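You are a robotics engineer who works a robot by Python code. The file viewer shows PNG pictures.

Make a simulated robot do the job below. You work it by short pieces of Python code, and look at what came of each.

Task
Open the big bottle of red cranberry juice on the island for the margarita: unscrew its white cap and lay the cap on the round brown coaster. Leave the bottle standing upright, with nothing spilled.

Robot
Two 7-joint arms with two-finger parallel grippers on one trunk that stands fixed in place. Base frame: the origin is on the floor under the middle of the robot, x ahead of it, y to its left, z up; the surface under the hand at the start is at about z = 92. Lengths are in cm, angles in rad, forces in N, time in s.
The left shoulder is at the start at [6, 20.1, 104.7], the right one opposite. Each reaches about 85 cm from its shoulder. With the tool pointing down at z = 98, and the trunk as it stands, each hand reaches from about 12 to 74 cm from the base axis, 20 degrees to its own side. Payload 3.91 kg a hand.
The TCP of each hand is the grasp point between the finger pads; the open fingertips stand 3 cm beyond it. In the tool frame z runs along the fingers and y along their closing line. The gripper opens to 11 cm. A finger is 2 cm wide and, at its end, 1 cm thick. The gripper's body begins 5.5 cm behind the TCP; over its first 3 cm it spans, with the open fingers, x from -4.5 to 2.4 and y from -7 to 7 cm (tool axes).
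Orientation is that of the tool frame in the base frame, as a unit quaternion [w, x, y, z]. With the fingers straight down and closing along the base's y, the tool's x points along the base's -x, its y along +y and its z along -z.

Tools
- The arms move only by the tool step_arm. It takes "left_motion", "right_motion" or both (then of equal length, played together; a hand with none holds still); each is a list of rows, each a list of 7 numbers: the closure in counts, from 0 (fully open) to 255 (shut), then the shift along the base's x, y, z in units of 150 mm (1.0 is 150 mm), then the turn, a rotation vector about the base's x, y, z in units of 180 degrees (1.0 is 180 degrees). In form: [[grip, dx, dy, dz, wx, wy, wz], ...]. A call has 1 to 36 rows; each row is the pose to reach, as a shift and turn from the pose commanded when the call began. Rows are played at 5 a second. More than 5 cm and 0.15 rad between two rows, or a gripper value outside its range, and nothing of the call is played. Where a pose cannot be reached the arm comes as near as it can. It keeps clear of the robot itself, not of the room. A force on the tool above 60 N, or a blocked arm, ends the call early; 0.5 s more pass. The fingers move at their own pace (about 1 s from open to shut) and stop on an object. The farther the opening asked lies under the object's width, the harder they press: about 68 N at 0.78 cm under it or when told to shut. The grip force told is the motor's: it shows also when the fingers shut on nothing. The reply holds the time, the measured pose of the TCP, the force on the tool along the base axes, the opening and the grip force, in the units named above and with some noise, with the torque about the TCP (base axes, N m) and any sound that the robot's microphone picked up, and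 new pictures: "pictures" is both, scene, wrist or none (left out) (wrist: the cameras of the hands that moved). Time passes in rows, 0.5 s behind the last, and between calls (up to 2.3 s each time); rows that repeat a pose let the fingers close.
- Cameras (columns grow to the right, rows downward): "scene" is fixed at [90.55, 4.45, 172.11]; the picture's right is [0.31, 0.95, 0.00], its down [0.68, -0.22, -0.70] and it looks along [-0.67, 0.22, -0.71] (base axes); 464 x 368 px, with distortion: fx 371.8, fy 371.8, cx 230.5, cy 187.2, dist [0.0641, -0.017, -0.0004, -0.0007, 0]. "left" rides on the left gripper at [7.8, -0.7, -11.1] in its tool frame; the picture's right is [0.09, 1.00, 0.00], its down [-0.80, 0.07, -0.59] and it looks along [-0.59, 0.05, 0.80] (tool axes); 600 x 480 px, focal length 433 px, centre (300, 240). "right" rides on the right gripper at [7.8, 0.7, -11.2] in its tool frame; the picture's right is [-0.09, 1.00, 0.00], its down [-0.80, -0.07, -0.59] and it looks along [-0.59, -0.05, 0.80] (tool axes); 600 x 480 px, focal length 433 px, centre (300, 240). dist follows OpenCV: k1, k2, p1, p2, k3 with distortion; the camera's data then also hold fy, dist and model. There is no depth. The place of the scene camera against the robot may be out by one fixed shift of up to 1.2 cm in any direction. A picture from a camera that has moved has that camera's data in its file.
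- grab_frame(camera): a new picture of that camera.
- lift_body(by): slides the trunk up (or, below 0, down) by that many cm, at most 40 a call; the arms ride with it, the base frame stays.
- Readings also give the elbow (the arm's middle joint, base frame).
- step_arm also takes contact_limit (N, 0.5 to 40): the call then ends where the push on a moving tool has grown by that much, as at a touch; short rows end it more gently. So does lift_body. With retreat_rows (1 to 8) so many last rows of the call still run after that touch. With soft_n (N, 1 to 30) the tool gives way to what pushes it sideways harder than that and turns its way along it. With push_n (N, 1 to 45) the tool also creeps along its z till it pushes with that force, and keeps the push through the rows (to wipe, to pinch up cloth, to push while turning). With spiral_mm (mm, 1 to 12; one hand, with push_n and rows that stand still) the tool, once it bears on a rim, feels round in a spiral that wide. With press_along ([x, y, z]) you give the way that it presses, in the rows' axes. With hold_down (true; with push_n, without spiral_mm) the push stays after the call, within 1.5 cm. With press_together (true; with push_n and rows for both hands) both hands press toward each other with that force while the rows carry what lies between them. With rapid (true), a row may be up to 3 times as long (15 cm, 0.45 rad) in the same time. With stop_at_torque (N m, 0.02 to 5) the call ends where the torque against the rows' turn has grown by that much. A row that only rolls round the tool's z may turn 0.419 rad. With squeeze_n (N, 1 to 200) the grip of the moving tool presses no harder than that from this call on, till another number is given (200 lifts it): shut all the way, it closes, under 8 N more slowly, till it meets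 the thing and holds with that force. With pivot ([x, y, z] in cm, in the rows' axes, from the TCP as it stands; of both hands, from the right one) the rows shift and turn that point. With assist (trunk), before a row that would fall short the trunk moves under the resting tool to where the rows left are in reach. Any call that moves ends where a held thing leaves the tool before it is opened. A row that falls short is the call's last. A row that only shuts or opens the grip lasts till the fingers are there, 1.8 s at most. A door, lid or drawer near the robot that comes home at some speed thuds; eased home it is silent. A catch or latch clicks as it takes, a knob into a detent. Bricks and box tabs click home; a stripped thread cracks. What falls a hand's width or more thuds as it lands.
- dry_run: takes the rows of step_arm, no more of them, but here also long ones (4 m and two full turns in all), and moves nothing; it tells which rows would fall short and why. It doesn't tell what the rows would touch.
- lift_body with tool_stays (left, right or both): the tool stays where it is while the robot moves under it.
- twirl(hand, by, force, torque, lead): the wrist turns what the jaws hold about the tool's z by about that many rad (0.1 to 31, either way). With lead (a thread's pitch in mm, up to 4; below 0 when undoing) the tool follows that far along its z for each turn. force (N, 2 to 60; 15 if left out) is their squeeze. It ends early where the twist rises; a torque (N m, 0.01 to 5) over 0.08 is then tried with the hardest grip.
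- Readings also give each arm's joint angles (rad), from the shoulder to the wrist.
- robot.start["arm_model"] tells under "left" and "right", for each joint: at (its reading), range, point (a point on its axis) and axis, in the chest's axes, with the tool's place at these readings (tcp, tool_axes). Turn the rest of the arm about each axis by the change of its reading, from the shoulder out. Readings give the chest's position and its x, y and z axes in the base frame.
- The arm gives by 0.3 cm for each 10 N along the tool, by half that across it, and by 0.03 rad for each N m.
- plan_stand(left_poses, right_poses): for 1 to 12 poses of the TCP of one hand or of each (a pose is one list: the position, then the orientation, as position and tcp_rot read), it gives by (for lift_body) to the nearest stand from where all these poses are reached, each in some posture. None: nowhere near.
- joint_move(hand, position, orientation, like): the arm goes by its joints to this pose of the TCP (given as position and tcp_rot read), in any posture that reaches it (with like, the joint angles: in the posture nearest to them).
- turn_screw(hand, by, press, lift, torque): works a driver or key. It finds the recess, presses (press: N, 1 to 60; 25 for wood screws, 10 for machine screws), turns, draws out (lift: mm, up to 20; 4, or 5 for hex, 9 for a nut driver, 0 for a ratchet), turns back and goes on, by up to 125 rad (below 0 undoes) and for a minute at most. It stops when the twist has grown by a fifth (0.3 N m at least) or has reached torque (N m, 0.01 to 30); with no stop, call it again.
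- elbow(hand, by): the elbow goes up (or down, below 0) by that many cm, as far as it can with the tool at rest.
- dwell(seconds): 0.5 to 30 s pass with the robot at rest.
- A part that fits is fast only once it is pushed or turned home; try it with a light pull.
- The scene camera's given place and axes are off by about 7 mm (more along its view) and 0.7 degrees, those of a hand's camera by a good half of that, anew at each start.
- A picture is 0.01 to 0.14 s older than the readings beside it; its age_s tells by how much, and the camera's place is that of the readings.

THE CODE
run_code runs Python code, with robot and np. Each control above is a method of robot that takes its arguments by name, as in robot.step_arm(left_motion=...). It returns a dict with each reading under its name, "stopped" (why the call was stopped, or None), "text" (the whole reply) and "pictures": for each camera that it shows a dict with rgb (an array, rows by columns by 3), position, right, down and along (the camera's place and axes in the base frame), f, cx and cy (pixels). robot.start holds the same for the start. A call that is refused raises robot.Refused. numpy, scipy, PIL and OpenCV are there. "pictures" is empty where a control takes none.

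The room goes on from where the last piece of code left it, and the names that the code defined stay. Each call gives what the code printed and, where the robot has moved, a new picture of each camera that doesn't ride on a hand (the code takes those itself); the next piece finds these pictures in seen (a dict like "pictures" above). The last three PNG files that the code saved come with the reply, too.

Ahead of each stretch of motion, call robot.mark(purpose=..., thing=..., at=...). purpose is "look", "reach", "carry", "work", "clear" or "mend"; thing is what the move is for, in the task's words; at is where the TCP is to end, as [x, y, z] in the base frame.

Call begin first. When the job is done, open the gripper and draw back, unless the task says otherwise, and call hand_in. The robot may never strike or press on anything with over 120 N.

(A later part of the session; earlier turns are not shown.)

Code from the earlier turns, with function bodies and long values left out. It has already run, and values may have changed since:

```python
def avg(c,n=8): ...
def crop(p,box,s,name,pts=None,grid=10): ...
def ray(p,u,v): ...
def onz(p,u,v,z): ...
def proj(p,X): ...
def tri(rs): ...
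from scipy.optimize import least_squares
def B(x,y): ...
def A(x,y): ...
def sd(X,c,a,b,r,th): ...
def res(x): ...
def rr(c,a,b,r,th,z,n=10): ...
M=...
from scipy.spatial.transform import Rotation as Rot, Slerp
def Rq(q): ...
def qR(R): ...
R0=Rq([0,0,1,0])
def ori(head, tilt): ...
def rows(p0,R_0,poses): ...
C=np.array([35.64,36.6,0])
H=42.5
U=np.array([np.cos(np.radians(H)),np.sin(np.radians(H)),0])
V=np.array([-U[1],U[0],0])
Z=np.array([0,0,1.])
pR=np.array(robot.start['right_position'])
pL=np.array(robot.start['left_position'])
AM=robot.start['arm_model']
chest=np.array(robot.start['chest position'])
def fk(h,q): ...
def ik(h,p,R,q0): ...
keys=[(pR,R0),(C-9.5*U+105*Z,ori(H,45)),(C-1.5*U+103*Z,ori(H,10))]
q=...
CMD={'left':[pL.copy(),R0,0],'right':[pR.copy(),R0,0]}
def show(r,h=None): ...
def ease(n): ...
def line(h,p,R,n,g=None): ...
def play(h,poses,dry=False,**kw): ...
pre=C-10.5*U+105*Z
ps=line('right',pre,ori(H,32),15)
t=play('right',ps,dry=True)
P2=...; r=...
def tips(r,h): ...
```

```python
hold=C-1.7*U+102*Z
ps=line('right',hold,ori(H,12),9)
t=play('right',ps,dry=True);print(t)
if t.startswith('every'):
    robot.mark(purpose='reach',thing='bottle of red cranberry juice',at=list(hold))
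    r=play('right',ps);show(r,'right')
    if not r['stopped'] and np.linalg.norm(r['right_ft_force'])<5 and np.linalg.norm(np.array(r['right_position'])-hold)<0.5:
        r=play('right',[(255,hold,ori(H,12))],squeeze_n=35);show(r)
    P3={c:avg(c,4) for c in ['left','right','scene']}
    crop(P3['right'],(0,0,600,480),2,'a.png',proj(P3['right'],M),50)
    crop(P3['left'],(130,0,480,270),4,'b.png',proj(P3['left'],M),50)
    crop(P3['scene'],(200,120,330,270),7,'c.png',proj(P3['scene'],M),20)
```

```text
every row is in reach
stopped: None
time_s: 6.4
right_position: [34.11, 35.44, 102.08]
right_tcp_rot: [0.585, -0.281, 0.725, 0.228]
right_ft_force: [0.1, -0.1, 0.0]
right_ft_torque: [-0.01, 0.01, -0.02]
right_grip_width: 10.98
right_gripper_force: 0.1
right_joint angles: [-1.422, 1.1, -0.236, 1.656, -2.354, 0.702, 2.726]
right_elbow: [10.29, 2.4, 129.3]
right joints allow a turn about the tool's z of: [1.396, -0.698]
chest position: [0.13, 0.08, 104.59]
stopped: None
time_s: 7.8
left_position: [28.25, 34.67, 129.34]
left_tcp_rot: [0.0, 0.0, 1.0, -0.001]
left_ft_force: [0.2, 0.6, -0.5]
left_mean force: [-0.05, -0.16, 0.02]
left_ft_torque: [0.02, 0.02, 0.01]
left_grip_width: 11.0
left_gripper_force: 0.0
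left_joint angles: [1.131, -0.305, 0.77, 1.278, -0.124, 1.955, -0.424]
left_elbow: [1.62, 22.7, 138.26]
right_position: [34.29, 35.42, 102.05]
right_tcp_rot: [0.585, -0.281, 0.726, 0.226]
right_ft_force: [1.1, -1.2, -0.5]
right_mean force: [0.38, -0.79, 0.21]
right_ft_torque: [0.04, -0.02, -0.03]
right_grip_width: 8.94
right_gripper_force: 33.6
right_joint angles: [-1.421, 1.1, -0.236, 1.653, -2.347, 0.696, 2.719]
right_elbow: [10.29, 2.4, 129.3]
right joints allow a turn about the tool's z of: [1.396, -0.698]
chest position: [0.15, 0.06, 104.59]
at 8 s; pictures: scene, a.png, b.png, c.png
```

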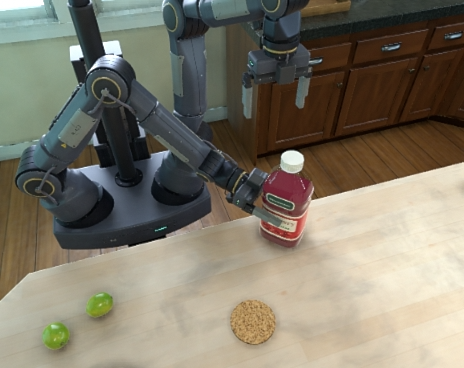

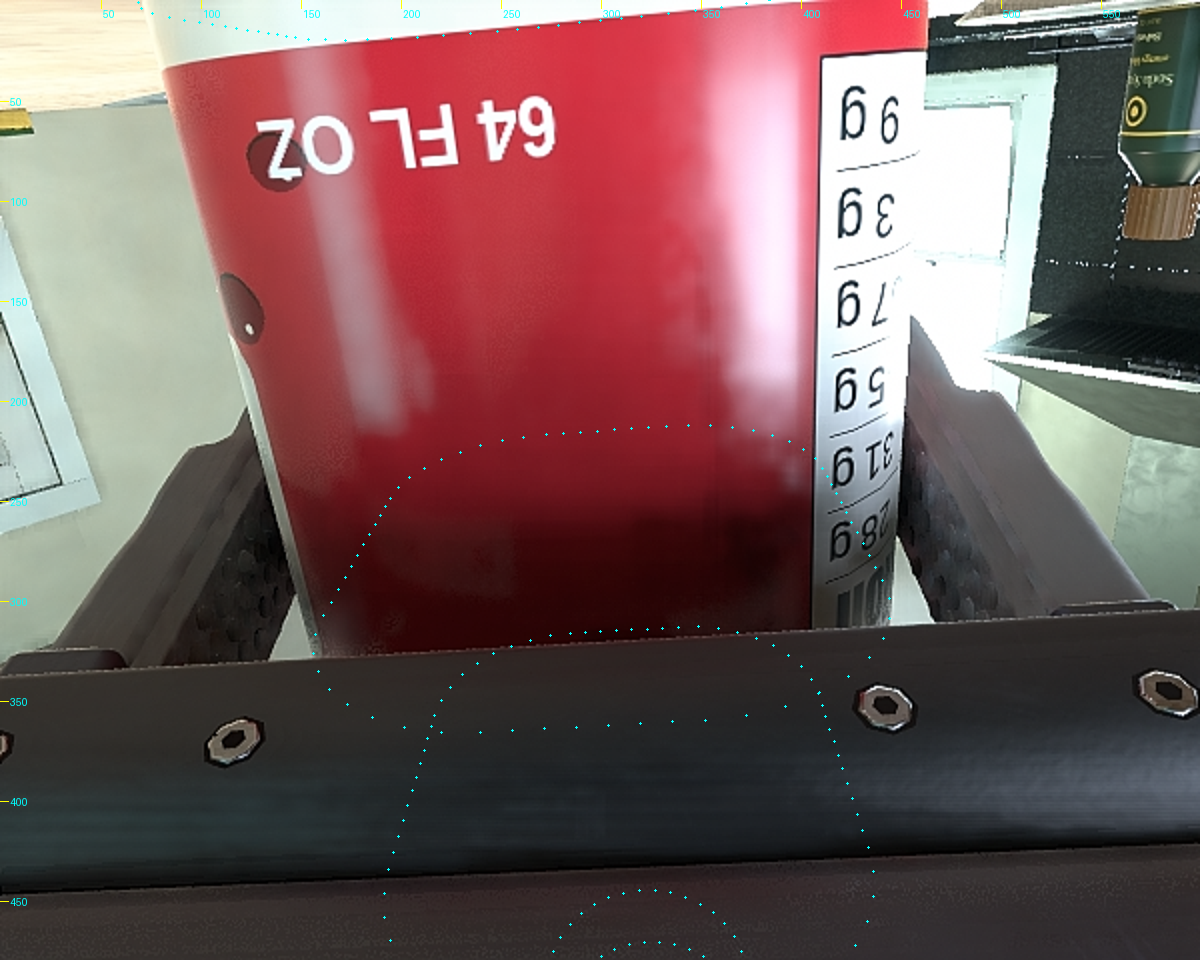

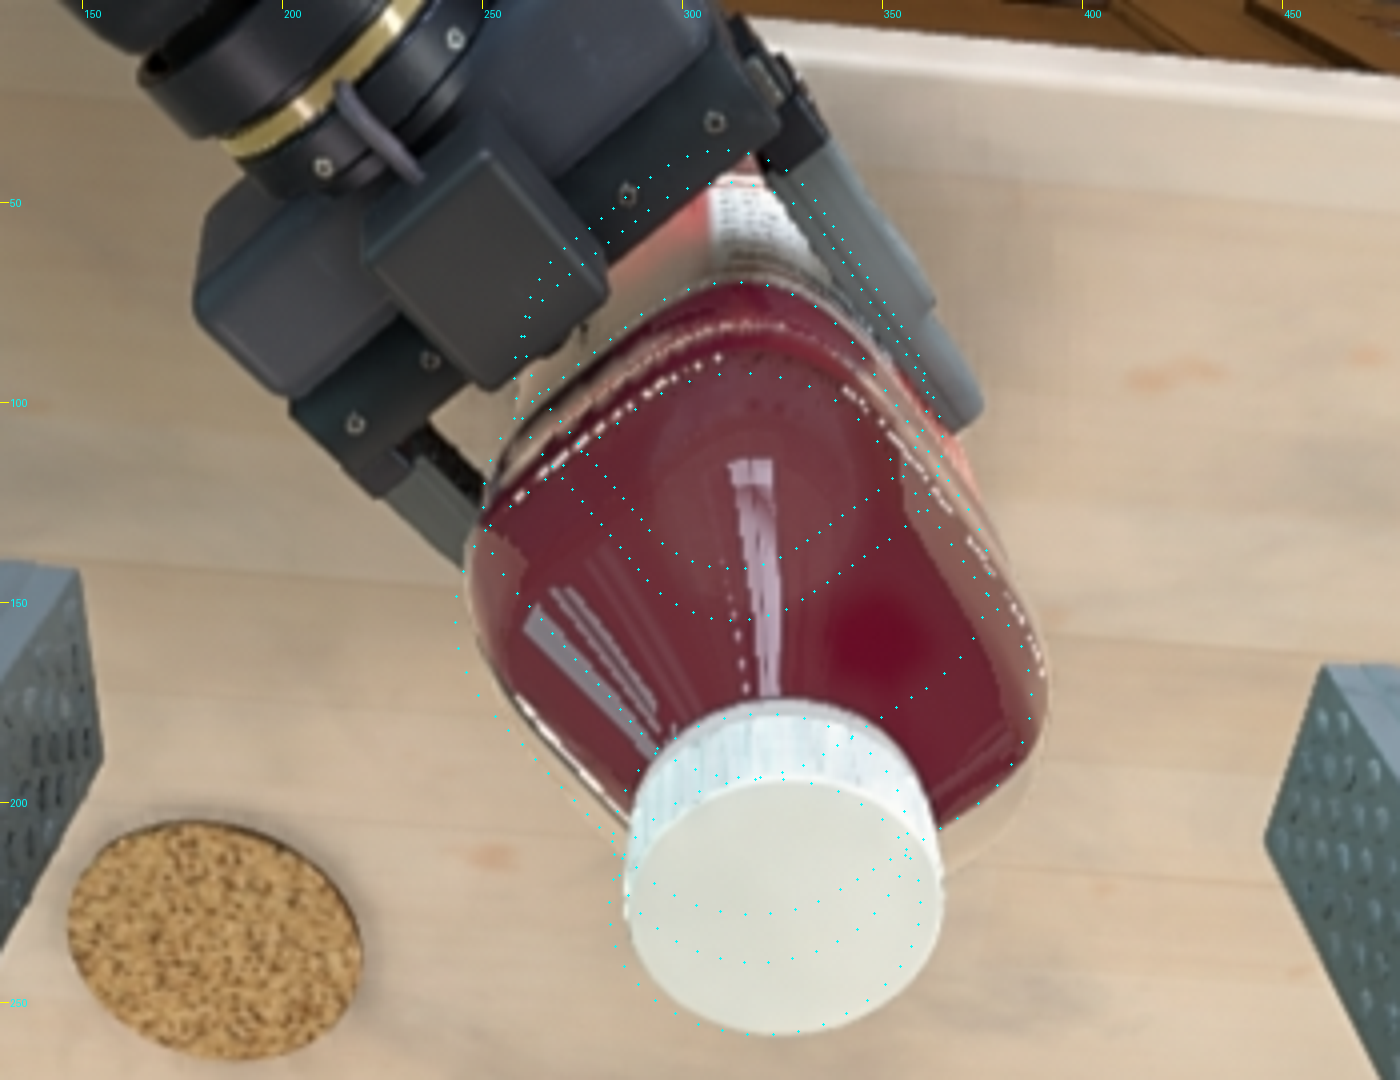

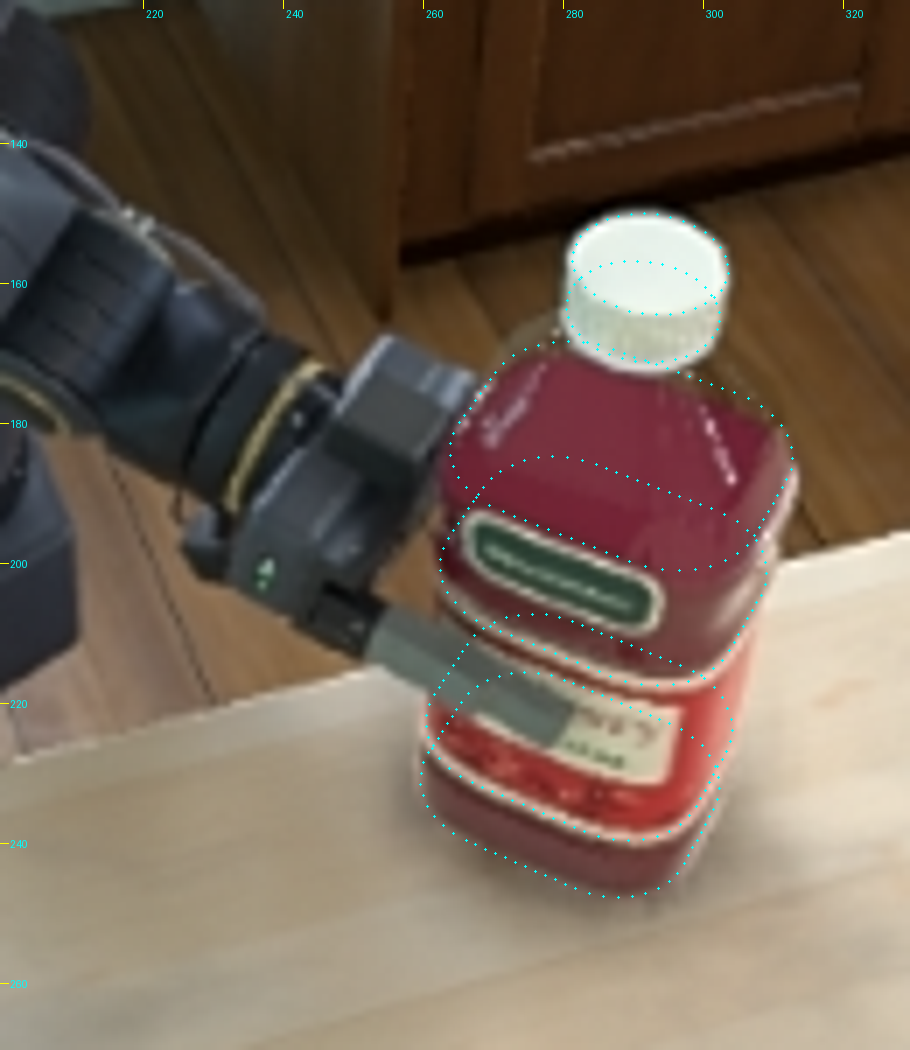

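```python
r3=r
def yaw(a): return Rot.from_euler('z',a)*R0
Y0=-2.15
hov=np.array([35.7,36.55,123.0])
ps=line('left',hov,yaw(Y0),22,g=80)
t=play('left',ps,dry=True);print(t)
if t.startswith('every'):
    robot.mark(purpose='reach',thing='white cap',at=[35.7,36.55,119.7])
    r=play('left',ps);show(r); r4=r
    P4={c:avg(c,8) for c in ['left','scene']}
    crop(P4['left'],(0,0,600,480),2,'b.png',np.vstack([proj(P4['left'],M),proj(P4['left'],tips(r,'left'))]),50)
    crop(P4['scene'],(240,90,340,200),9,'c.png',proj(P4['scene'],tips(r,'left')),20)
```

```text
every row is in reach
stopped: None
time_s: 13.3
left_position: [35.6, 36.38, 123.02]
left_tcp_rot: [-0.002, 0.88, 0.476, -0.001]
left_ft_force: [0.4, 0.1, 0.0]
left_ft_torque: [0.0, 0.0, 0.0]
left_grip_width: 7.69
left_gripper_force: 0.1
left_joint angles: [0.733, -0.019, 0.66, 1.318, -0.351, 1.801, -2.311]
left_elbow: [5.2, 30.94, 136.68]
right_position: [34.26, 35.44, 102.06]
right_tcp_rot: [0.585, -0.28, 0.727, 0.226]
right_ft_force: [0.2, -1.8, 0.4]
right_ft_torque: [0.01, 0.02, 0.01]
right_grip_width: 8.94
right_gripper_force: 33.7
right_joint angles: [-1.422, 1.1, -0.237, 1.653, -2.34, 0.695, 2.714]
right_elbow: [10.2, 2.73, 129.19]
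left joints allow a turn about the tool's z of: [0.698, -5.236]
chest position: [0.15, 0.09, 104.59]
at 13 s; pictures: scene, b.png, c.png
```

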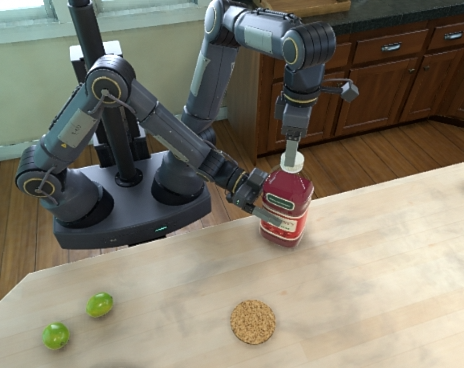

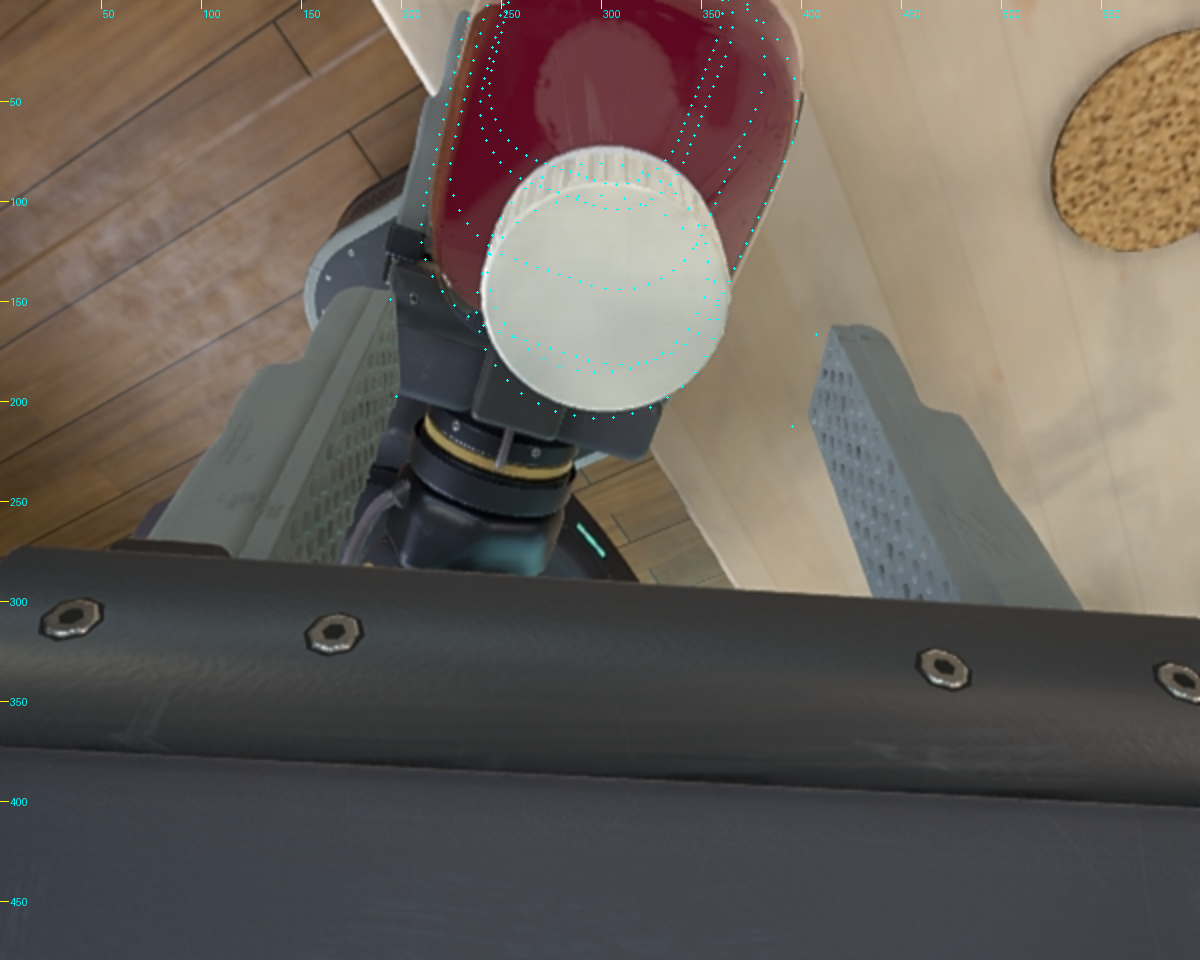

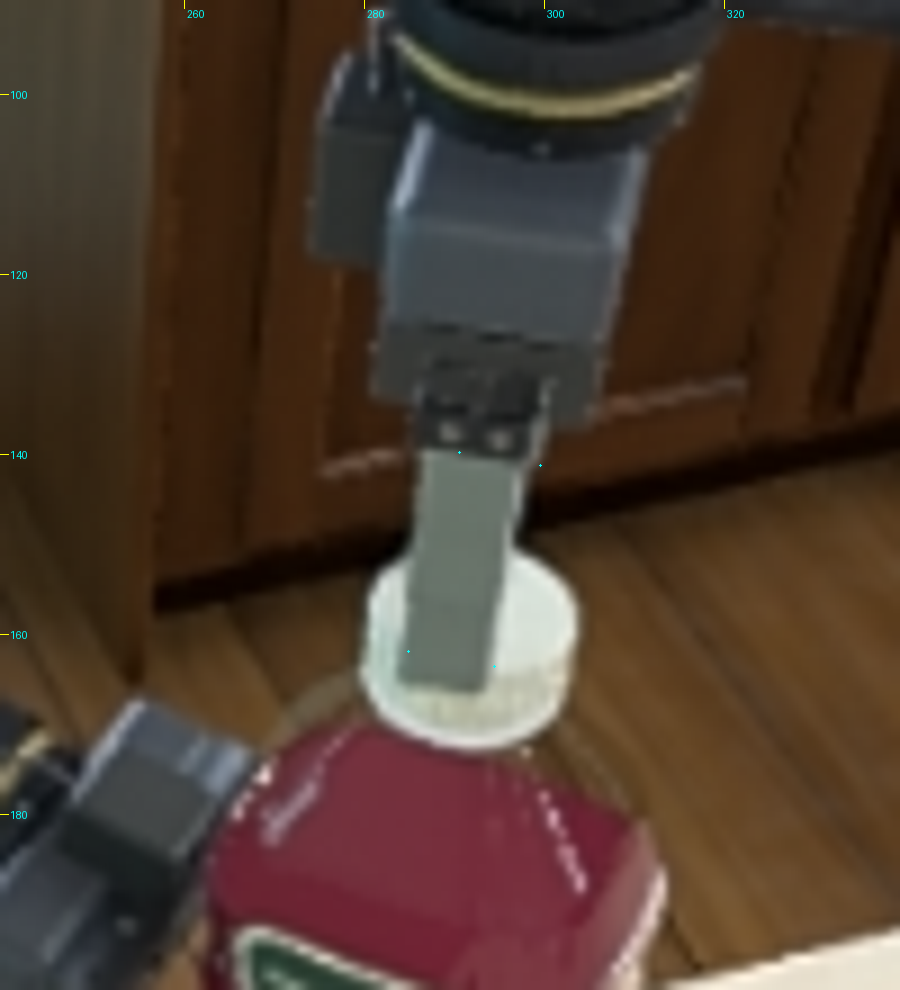

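```python
from scipy.ndimage import map_coordinates, gaussian_filter
def circ(c,r,n=60):
    t=np.linspace(0,2*np.pi,n,endpoint=False); return np.c_[c[0]+r*np.cos(t),c[1]+r*np.sin(t),np.full(n,c[2])]
def edges(p,c,r,w,ch):
    im=gaussian_filter(ch(p['rgb'].astype(float)),0.7); uv=proj(p,circ(c,r)); m=uv.mean(0); out=[]
    for q in uv:
        d=(q-m)/np.linalg.norm(q-m); s=np.arange(-w,w+.01,.25); pts=q+s[:,None]*d
        if pts[:,0].max()>im.shape[1]-2 or pts.min()<1: continue
        v=map_coordinates(im,[pts[:,1],pts[:,0]],order=3); g=np.abs(np.gradient(v)); k=g.argmax()
        if 1<k<len(s)-2: out.append(pts[k])
    return np.array(out)
blue=lambda a:a[...,2]
obs=[]
for nm,p,w in [('L',P3['left'],5),('L',P4['left'],6),('S',P3['scene'],2.5)]:
    obs.append((nm,p,0,edges(p,[35.65,36.65,118.3],2.42,w,blue)))
    obs.append((nm,p,1,edges(p,[56.7,20.75,92],5.0,w+3,blue)))
def adj(p,d):
    q=dict(p); Bm=np.array([p['right'],p['down'],p['along']]); q['position']=p['position']+d[:3]@Bm
    Bn=Rot.from_rotvec(d[3:]).as_matrix()@Bm; q['right'],q['down'],q['along']=Bn; return q
r2tips=np.array([27.66,29.52,104.89])+Rq([0.452,-0.317,0.815,0.175]).apply([[-1,-5.5,3],[-1,5.5,3]])
def res(x):
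    dl,ds=x[:6],x[6:12]; cs=[x[12:16],x[16:20]]; o=[]
    for nm,p,k,E in obs:
        q=adj(p,dl if nm=='L' else ds); c=cs[k]; sc=p['f']/np.linalg.norm(c[:3]-p['position'])
        o+=[(np.linalg.norm(onz(q,*e,c[2])[:2]-c[:2])-c[3])*sc*(0.3 if k==0 else 0.15) for e in E]
    o+=list((proj(adj(P3['left'],dl),tips(r3,'left'))-[(149,142),(155,189),(460,166),(446,209)]).ravel()*.4)
    o+=list((proj(adj(P2['left'],dl),r2tips)-[(212,106),(318.5,17)]).ravel()*.4)
    o+=list(dl/np.r_[[.25]*3,[.005]*3])+list(ds/np.r_[[.7]*3,[.008]*3])
    return np.array(o)
s=least_squares(res,np.r_[np.zeros(12),35.6,36.6,118.3,2.42,56.7,20.75,92,5],loss='soft_l1',x_scale=np.r_[[1]*3,[.01]*3,[1]*3,[.01]*3,[1]*8])
X=s.x;print(X[:6].round(4),X[6:12].round(4),X[12:16].round(2),X[16:].round(2),s.fun[-24:].round(1))
cap=X[12:15]
MM=np.vstack([circ(cap,X[15]),circ(cap-2*Z,X[15]),circ(X[16:19],X[19])])
crop(P4['left'],(220,0,600,230),4,'a.png',proj(adj(P4['left'],X[:6]),MM),50)
crop(P3['left'],(130,160,380,280),6,'b.png',proj(adj(P3['left'],X[:6]),MM),50)
crop(P3['scene'],(220,140,320,350),6,'c.png',proj(adj(P3['scene'],X[6:12]),MM),50)
```

```text
[-1.329e-01  2.435e-01  1.447e-01 -7.000e-04  1.900e-03 -2.000e-04] [ 0.1114 -0.2074  0.0501 -0.0009 -0.001   0.0005] [ 35.62  36.68 118.67   2.39] [56.64 20.77 92.38  5.09] [-0.  -0.4  0.2  0.8 -0.3 -0.1 -0.9  1.4  0.3 -1.1 -0.2 -0.7 -0.5  1.
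  0.6 -0.1  0.4 -0.   0.2 -0.3  0.1 -0.1 -0.1  0.1]
at 13 s; pictures: a.png, b.png, c.png
```

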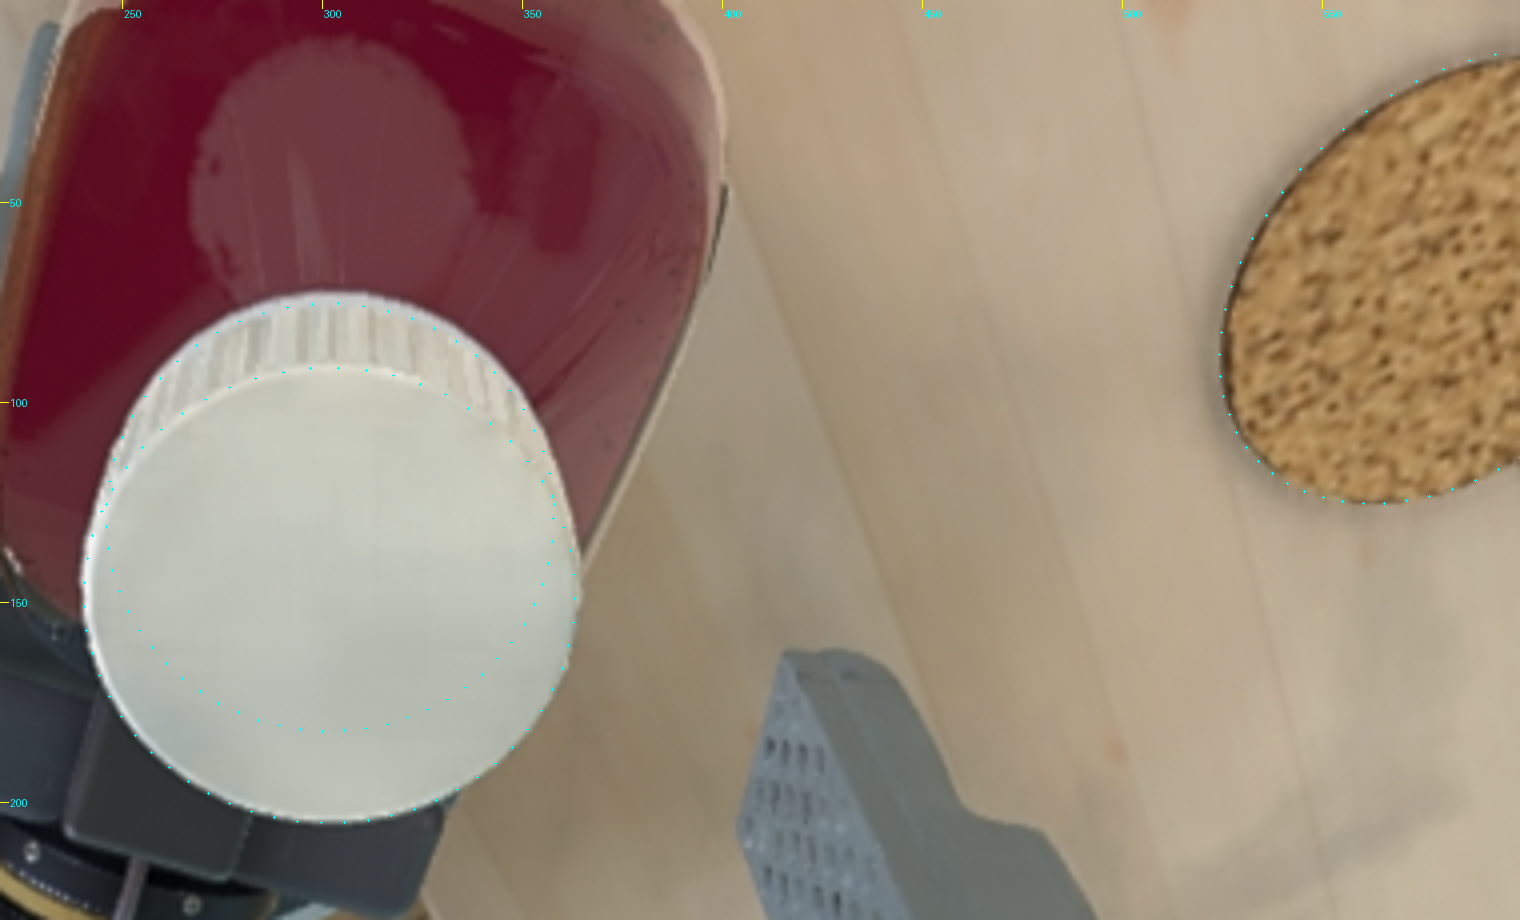

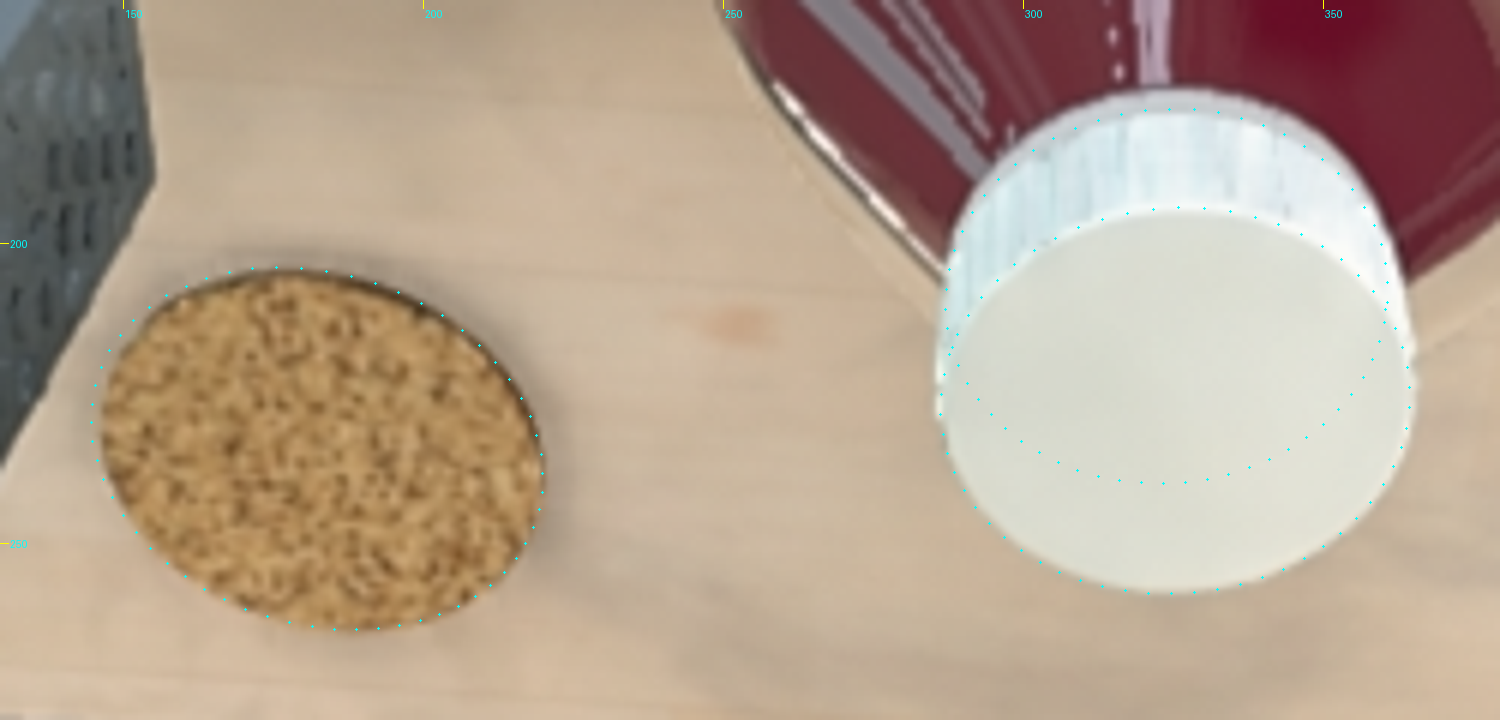

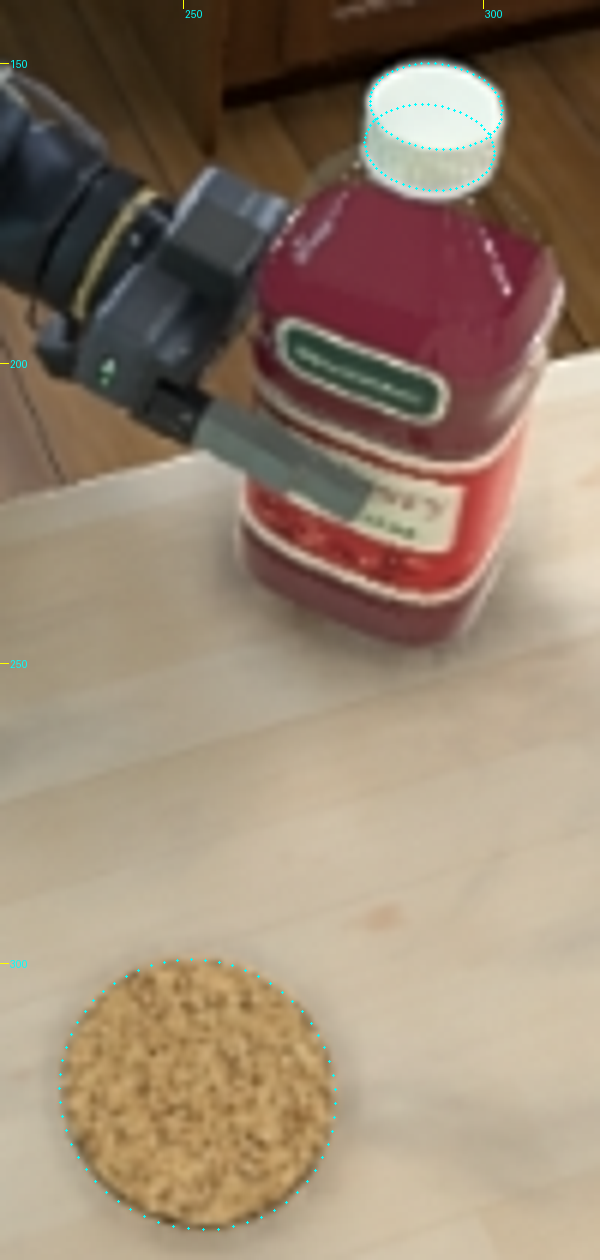

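```python
g=robot.grab_frame(camera='left');print([k for k in g])
tcp=P4['left']['position']-yaw(Y0).apply([7.8,-0.7,-11.1]);print(tcp, r4['left_position'])
off=(0.7*tcp+0.3*np.array(r4['left_position']))-CMD['left'][0];print(off)
assert np.linalg.norm(off)<0.4
gp=np.array([cap[0],cap[1],120.0])-off
robot.mark(purpose='reach',thing='white cap',at=[cap[0],cap[1],120.0])
ps=line('left',gp,yaw(Y0),5,g=105)
r=play('left',ps+[(255,gp,yaw(Y0))],squeeze_n=60);show(r); r5=r
P5={c:avg(c,4) for c in ['left','scene']}
crop(P5['left'],(150,50,450,300),4,'b.png',proj(adj(P5['left'],X[:6]),MM),50)
crop(P5['scene'],(240,90,340,200),9,'c.png',None,20)
```

```text
['stopped', 'text', 'taken', 'pictures']
[ 35.65643936  36.38903907 123.18      ] [35.6, 36.38, 123.02]
[-0.06049245 -0.16367265  0.132     ]
stopped: None
time_s: 15.7
left_position: [35.55, 36.65, 120.07]
left_tcp_rot: [0.003, 0.88, 0.476, -0.001]
left_ft_force: [1.6, -2.8, 0.0]
left_ft_torque: [0.02, 0.01, 0.04]
left_grip_width: 4.85
left_gripper_force: 55.3
left_joint angles: [0.756, -0.04, 0.616, 1.426, -0.321, 1.691, -2.339]
left_elbow: [5.07, 30.51, 136.9]
right_position: [34.15, 35.47, 102.13]
right_tcp_rot: [0.584, -0.282, 0.727, 0.226]
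right_ft_force: [-1.4, 0.4, 0.2]
right_ft_torque: [-0.03, 0.01, -0.02]
right_grip_width: 8.94
right_gripper_force: 34.0
right_joint angles: [-1.424, 1.1, -0.237, 1.651, -2.34, 0.695, 2.714]
right_elbow: [10.2, 2.73, 129.19]
left joints allow a turn about the tool's z of: [0.524, -5.76]
chest position: [0.15, 0.08, 104.59]
at 16 s; pictures: scene, b.png, c.png
```

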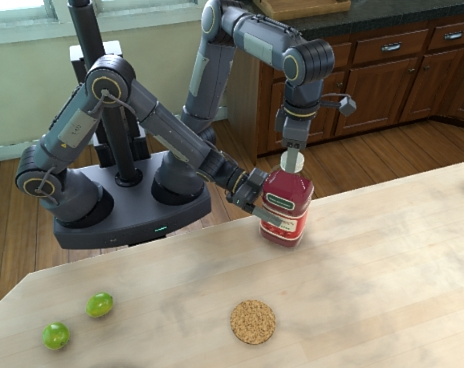

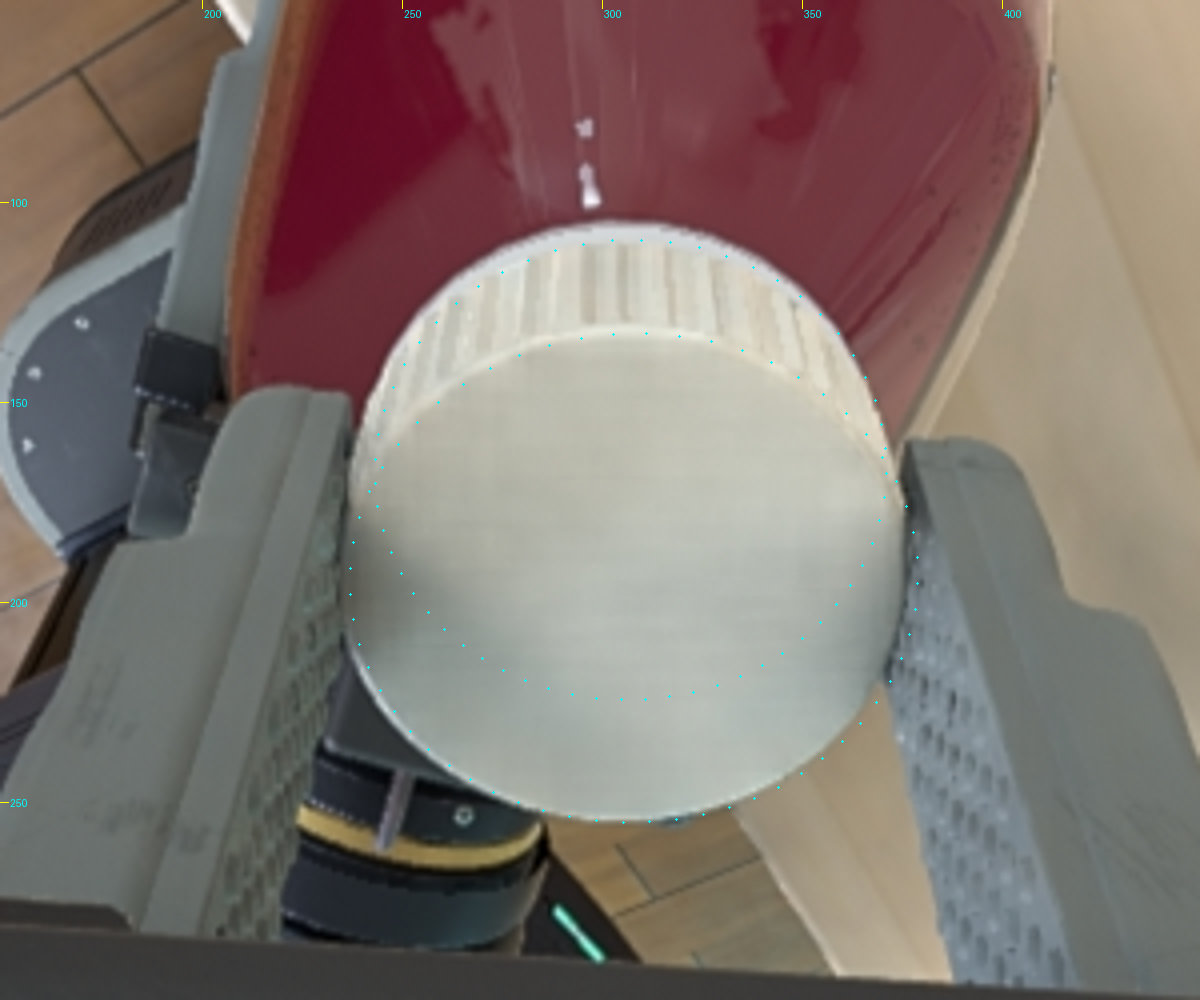

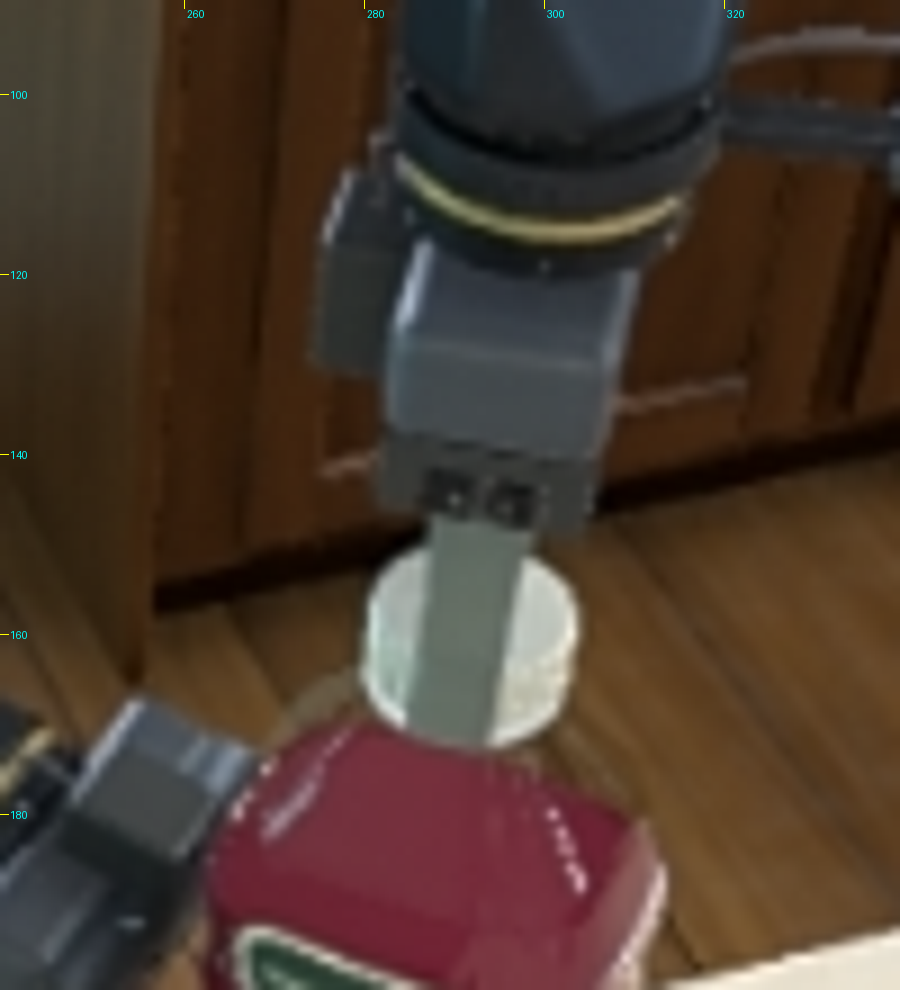

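```python
robot.mark(purpose='work',thing='white cap',at=[cap[0],cap[1],120.3])
ang=np.cumsum([.05,.09,.12,.14,.14,.14,.14,.14,.14,.14,.14,.12])
ps=[(255,gp+Z*0.3*a/(2*np.pi),yaw(Y0+a)) for a in ang]
r=play('left',ps,stop_at_torque=3.0);show(r)
def look():
    global Pn
    Pn={c:avg(c,4) for c in ['left','scene','right']}
    crop(Pn['right'],(0,0,600,480),1,'a.png',None,50)
    crop(Pn['left'],(150,0,450,300),3,'b.png',proj(adj(Pn['left'],X[:6]),MM),50)
    crop(Pn['scene'],(230,110,340,260),6,'c.png',None,20)
look()
```

```text
stopped: None
time_s: 18.5
left_position: [35.45, 36.89, 120.05]
left_tcp_rot: [0.002, 0.319, 0.948, 0.0]
left_ft_force: [-2.5, -0.6, 1.2]
left_ft_torque: [0.05, -0.02, -0.05]
left_grip_width: 4.85
left_gripper_force: 55.1
left_joint angles: [0.747, -0.042, 0.609, 1.424, -0.325, 1.693, -0.838]
left_elbow: [5.07, 30.51, 136.9]
right_position: [34.13, 35.58, 102.03]
right_tcp_rot: [0.583, -0.283, 0.726, 0.228]
right_ft_force: [-1.9, 1.7, 0.2]
right_ft_torque: [-0.03, 0.09, 0.21]
right_grip_width: 8.94
right_gripper_force: 34.1
right_joint angles: [-1.419, 1.098, -0.234, 1.655, -2.353, 0.691, 2.721]
right_elbow: [10.32, 2.5, 129.5]
left joints allow a turn about the tool's z of: [2.094, -3.84]
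chest position: [0.11, 0.11, 104.59]
at 18 s; pictures: scene, a.png, b.png, c.png
```

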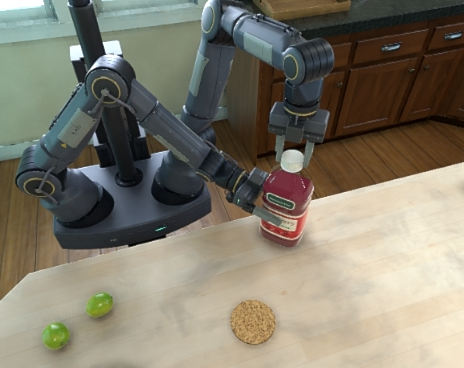

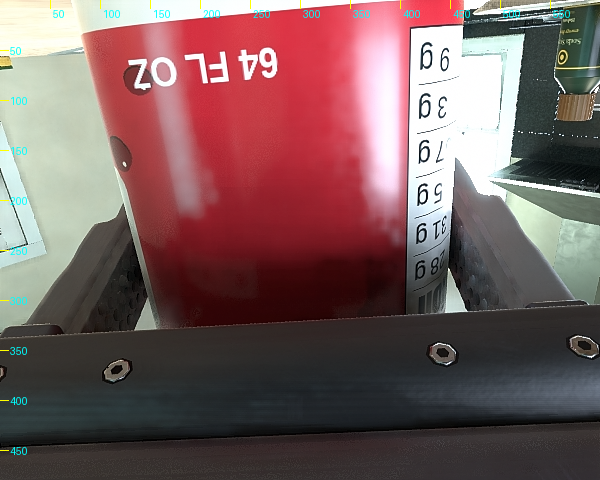

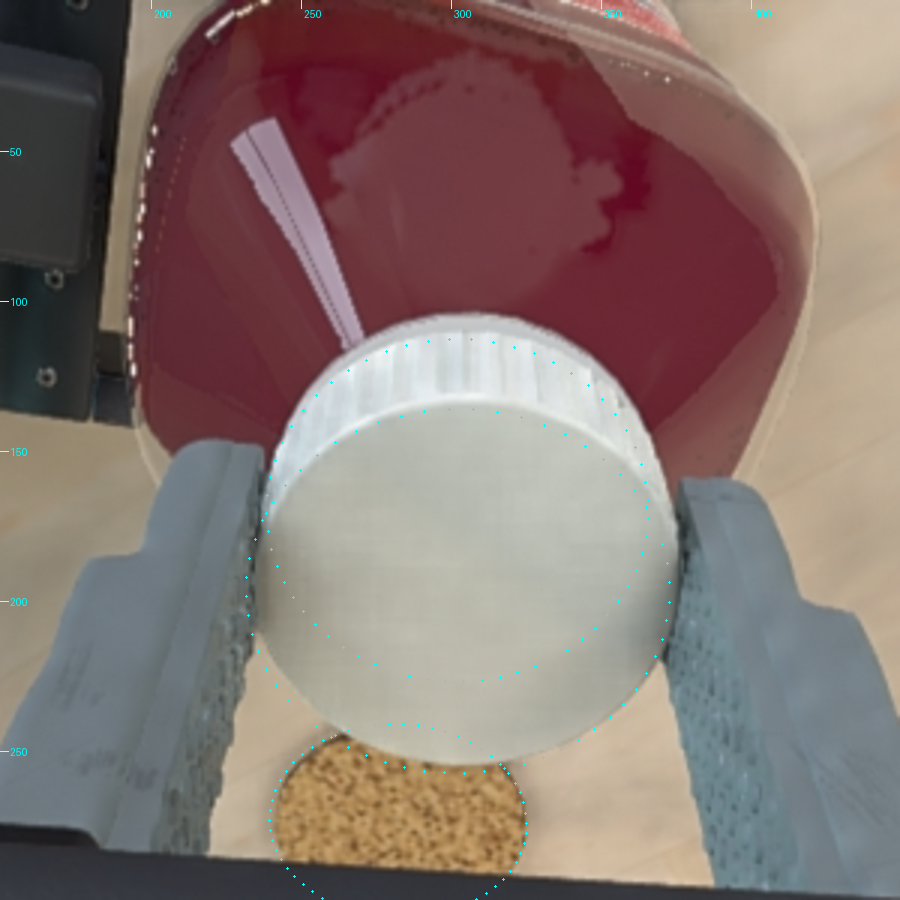

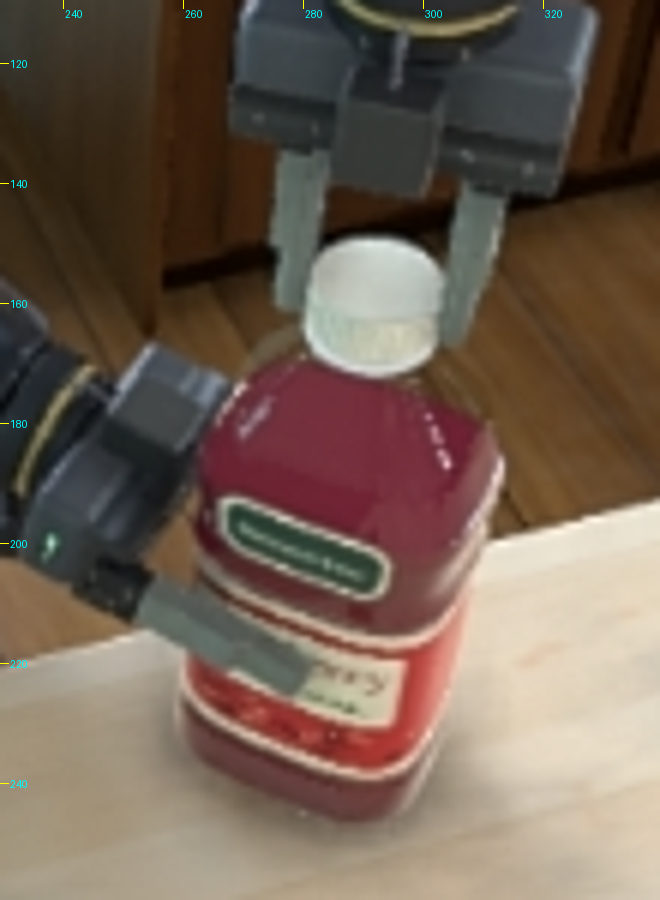

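```python
def spin(total,n,rise,g=255,dry=False,**kw):
    w=np.minimum(np.minimum(np.arange(1,n+1),np.arange(n,0,-1)),2.5); t=np.cumsum(w)/w.sum()
    m=[[g,0,0,rise*k/15,0,0,total*k/np.pi] for k in t]
    if dry: return robot.dry_run(left_motion=m)['text']
    r=robot.step_arm(left_motion=m,**kw)
    CMD['left']=[CMD['left'][0]+Z*rise,Rot.from_euler('z',total)*CMD['left'][1],g]
    if r['stopped']: CMD['left']=[np.array(r['left_position']),Rq(r['left_tcp_rot']),g]
    return r
t=spin(3.7,18,0.23,dry=True);print(t)
if t.startswith('every'):
    robot.mark(purpose='work',thing='white cap',at=[cap[0],cap[1],120.3])
    try: r=spin(3.7,18,0.23,stop_at_torque=2.0)
    except robot.Refused as e:
        print(e); r=spin(3.7,27,0.23,stop_at_torque=2.0)
    show(r);look()
```

```text
every row is in reach
stopped: None
time_s: 22.4
left_position: [35.48, 36.81, 120.2]
left_tcp_rot: [0.001, 0.999, -0.045, -0.001]
left_ft_force: [-0.8, 1.4, 0.2]
left_ft_torque: [0.06, 0.01, 0.02]
left_grip_width: 4.85
left_gripper_force: 55.3
left_joint angles: [0.735, -0.037, 0.607, 1.414, -0.328, 1.705, 2.871]
left_elbow: [4.93, 30.82, 136.6]
right_position: [34.16, 35.56, 102.03]
right_tcp_rot: [0.584, -0.281, 0.727, 0.227]
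right_ft_force: [-3.2, 1.4, -0.2]
right_ft_torque: [0.05, 0.07, 0.07]
right_grip_width: 8.94
right_gripper_force: 34.9
right_joint angles: [-1.422, 1.098, -0.236, 1.653, -2.344, 0.695, 2.717]
right_elbow: [10.32, 2.5, 129.5]
left joints allow a turn about the tool's z of: [5.76, -0.175]
chest position: [0.12, 0.21, 104.65]
at 22 s; pictures: scene, a.png, b.png, c.png
```

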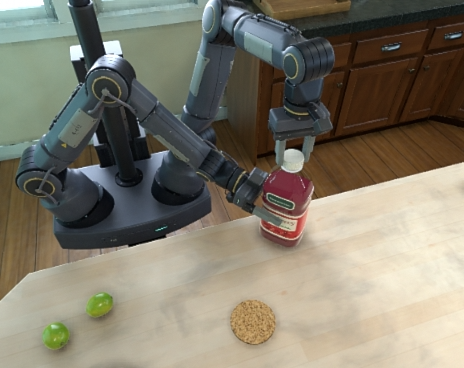

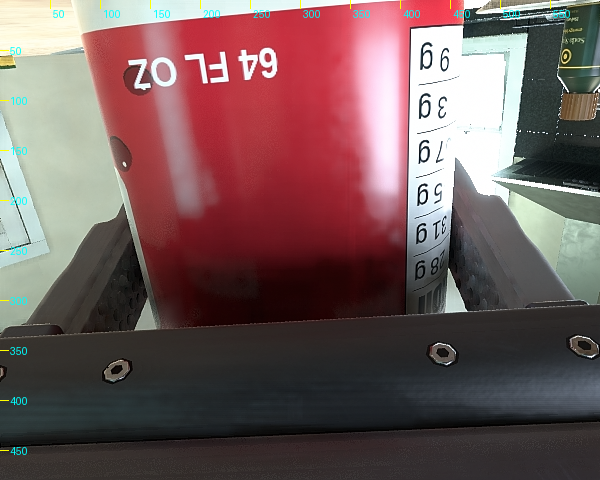

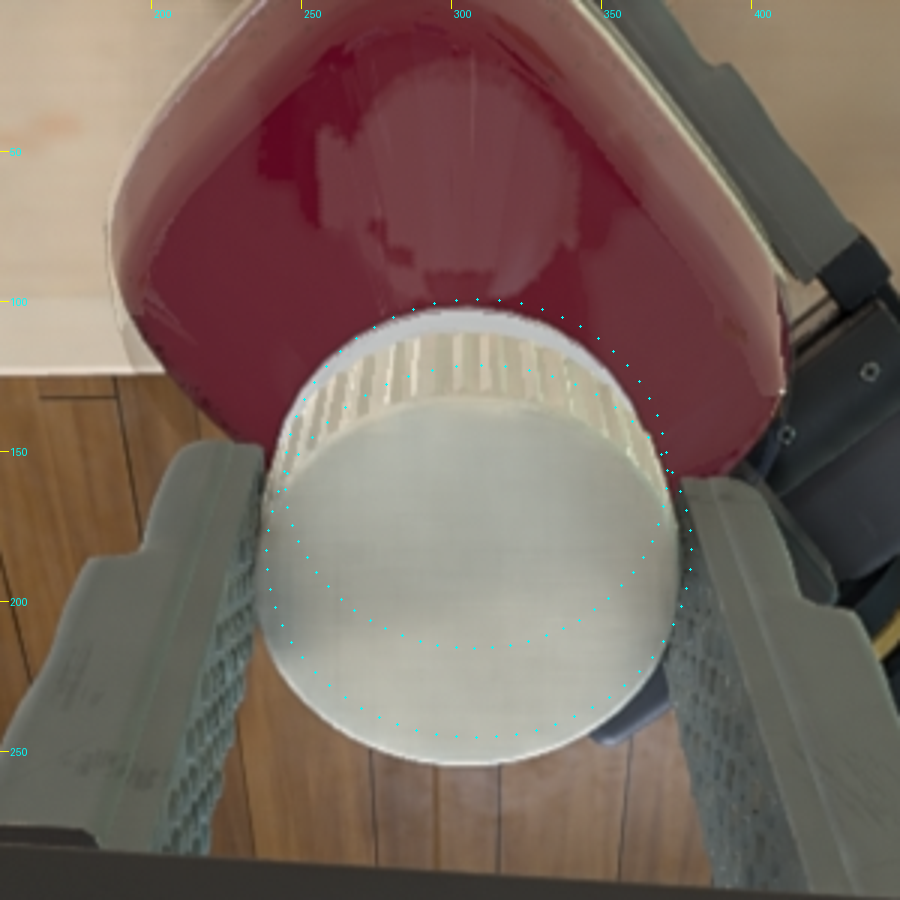

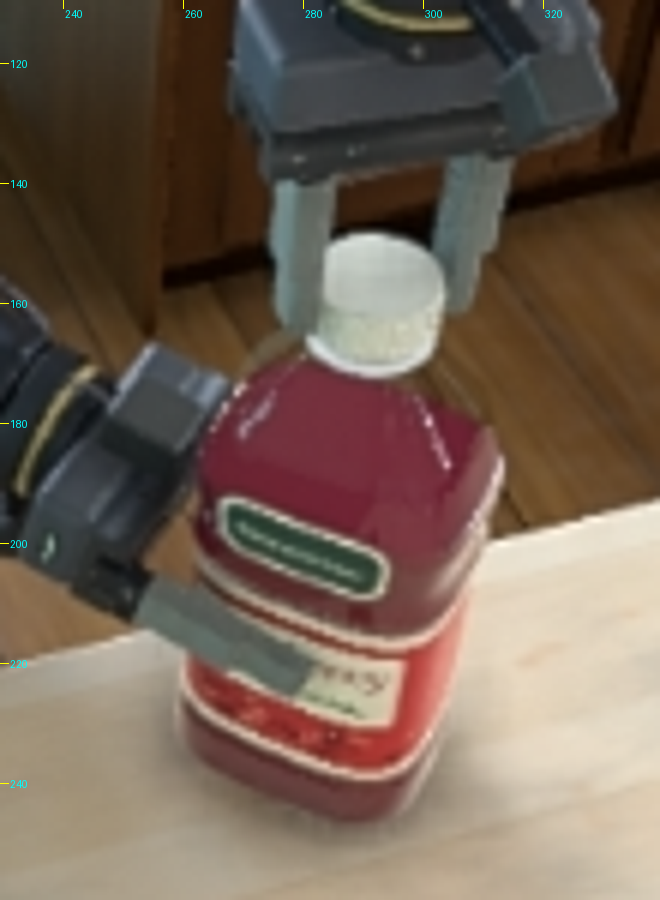

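```python
p0,Rc,_=CMD['left']; p_un=p0.copy(); R_un=Rc
robot.mark(purpose='work',thing='white cap',at=[cap[0],cap[1],123.8])
ps=[(255,p0+Z*d,Rc) for d in [.08,.16,.24,.32,.4,.5,.62,.8,1.1,1.5,2,2.5,3,3.5]]
r=play('left',ps,contact_limit=6);show(r);look()
```

```text
stopped: None
time_s: 25.7
left_position: [35.52, 36.76, 123.75]
left_tcp_rot: [0.001, 0.999, -0.046, 0.0]
left_ft_force: [0.1, 0.4, -0.5]
left_ft_torque: [0.0, 0.0, -0.02]
left_grip_width: 4.85
left_gripper_force: 55.5
left_joint angles: [0.703, -0.012, 0.63, 1.283, -0.353, 1.826, 2.878]
left_elbow: [5.57, 31.43, 136.73]
right_position: [34.16, 35.56, 102.03]
right_tcp_rot: [0.584, -0.282, 0.727, 0.227]
right_ft_force: [-2.5, 2.0, -0.3]
right_ft_torque: [0.01, 0.03, 0.07]
right_grip_width: 8.94
right_gripper_force: 33.7
right_joint angles: [-1.422, 1.098, -0.236, 1.653, -2.342, 0.695, 2.716]
right_elbow: [10.62, 2.63, 129.61]
left joints allow a turn about the tool's z of: [5.76, 0.0]
chest position: [0.12, 0.2, 104.65]
at 26 s; pictures: scene, a.png, b.png, c.png
```

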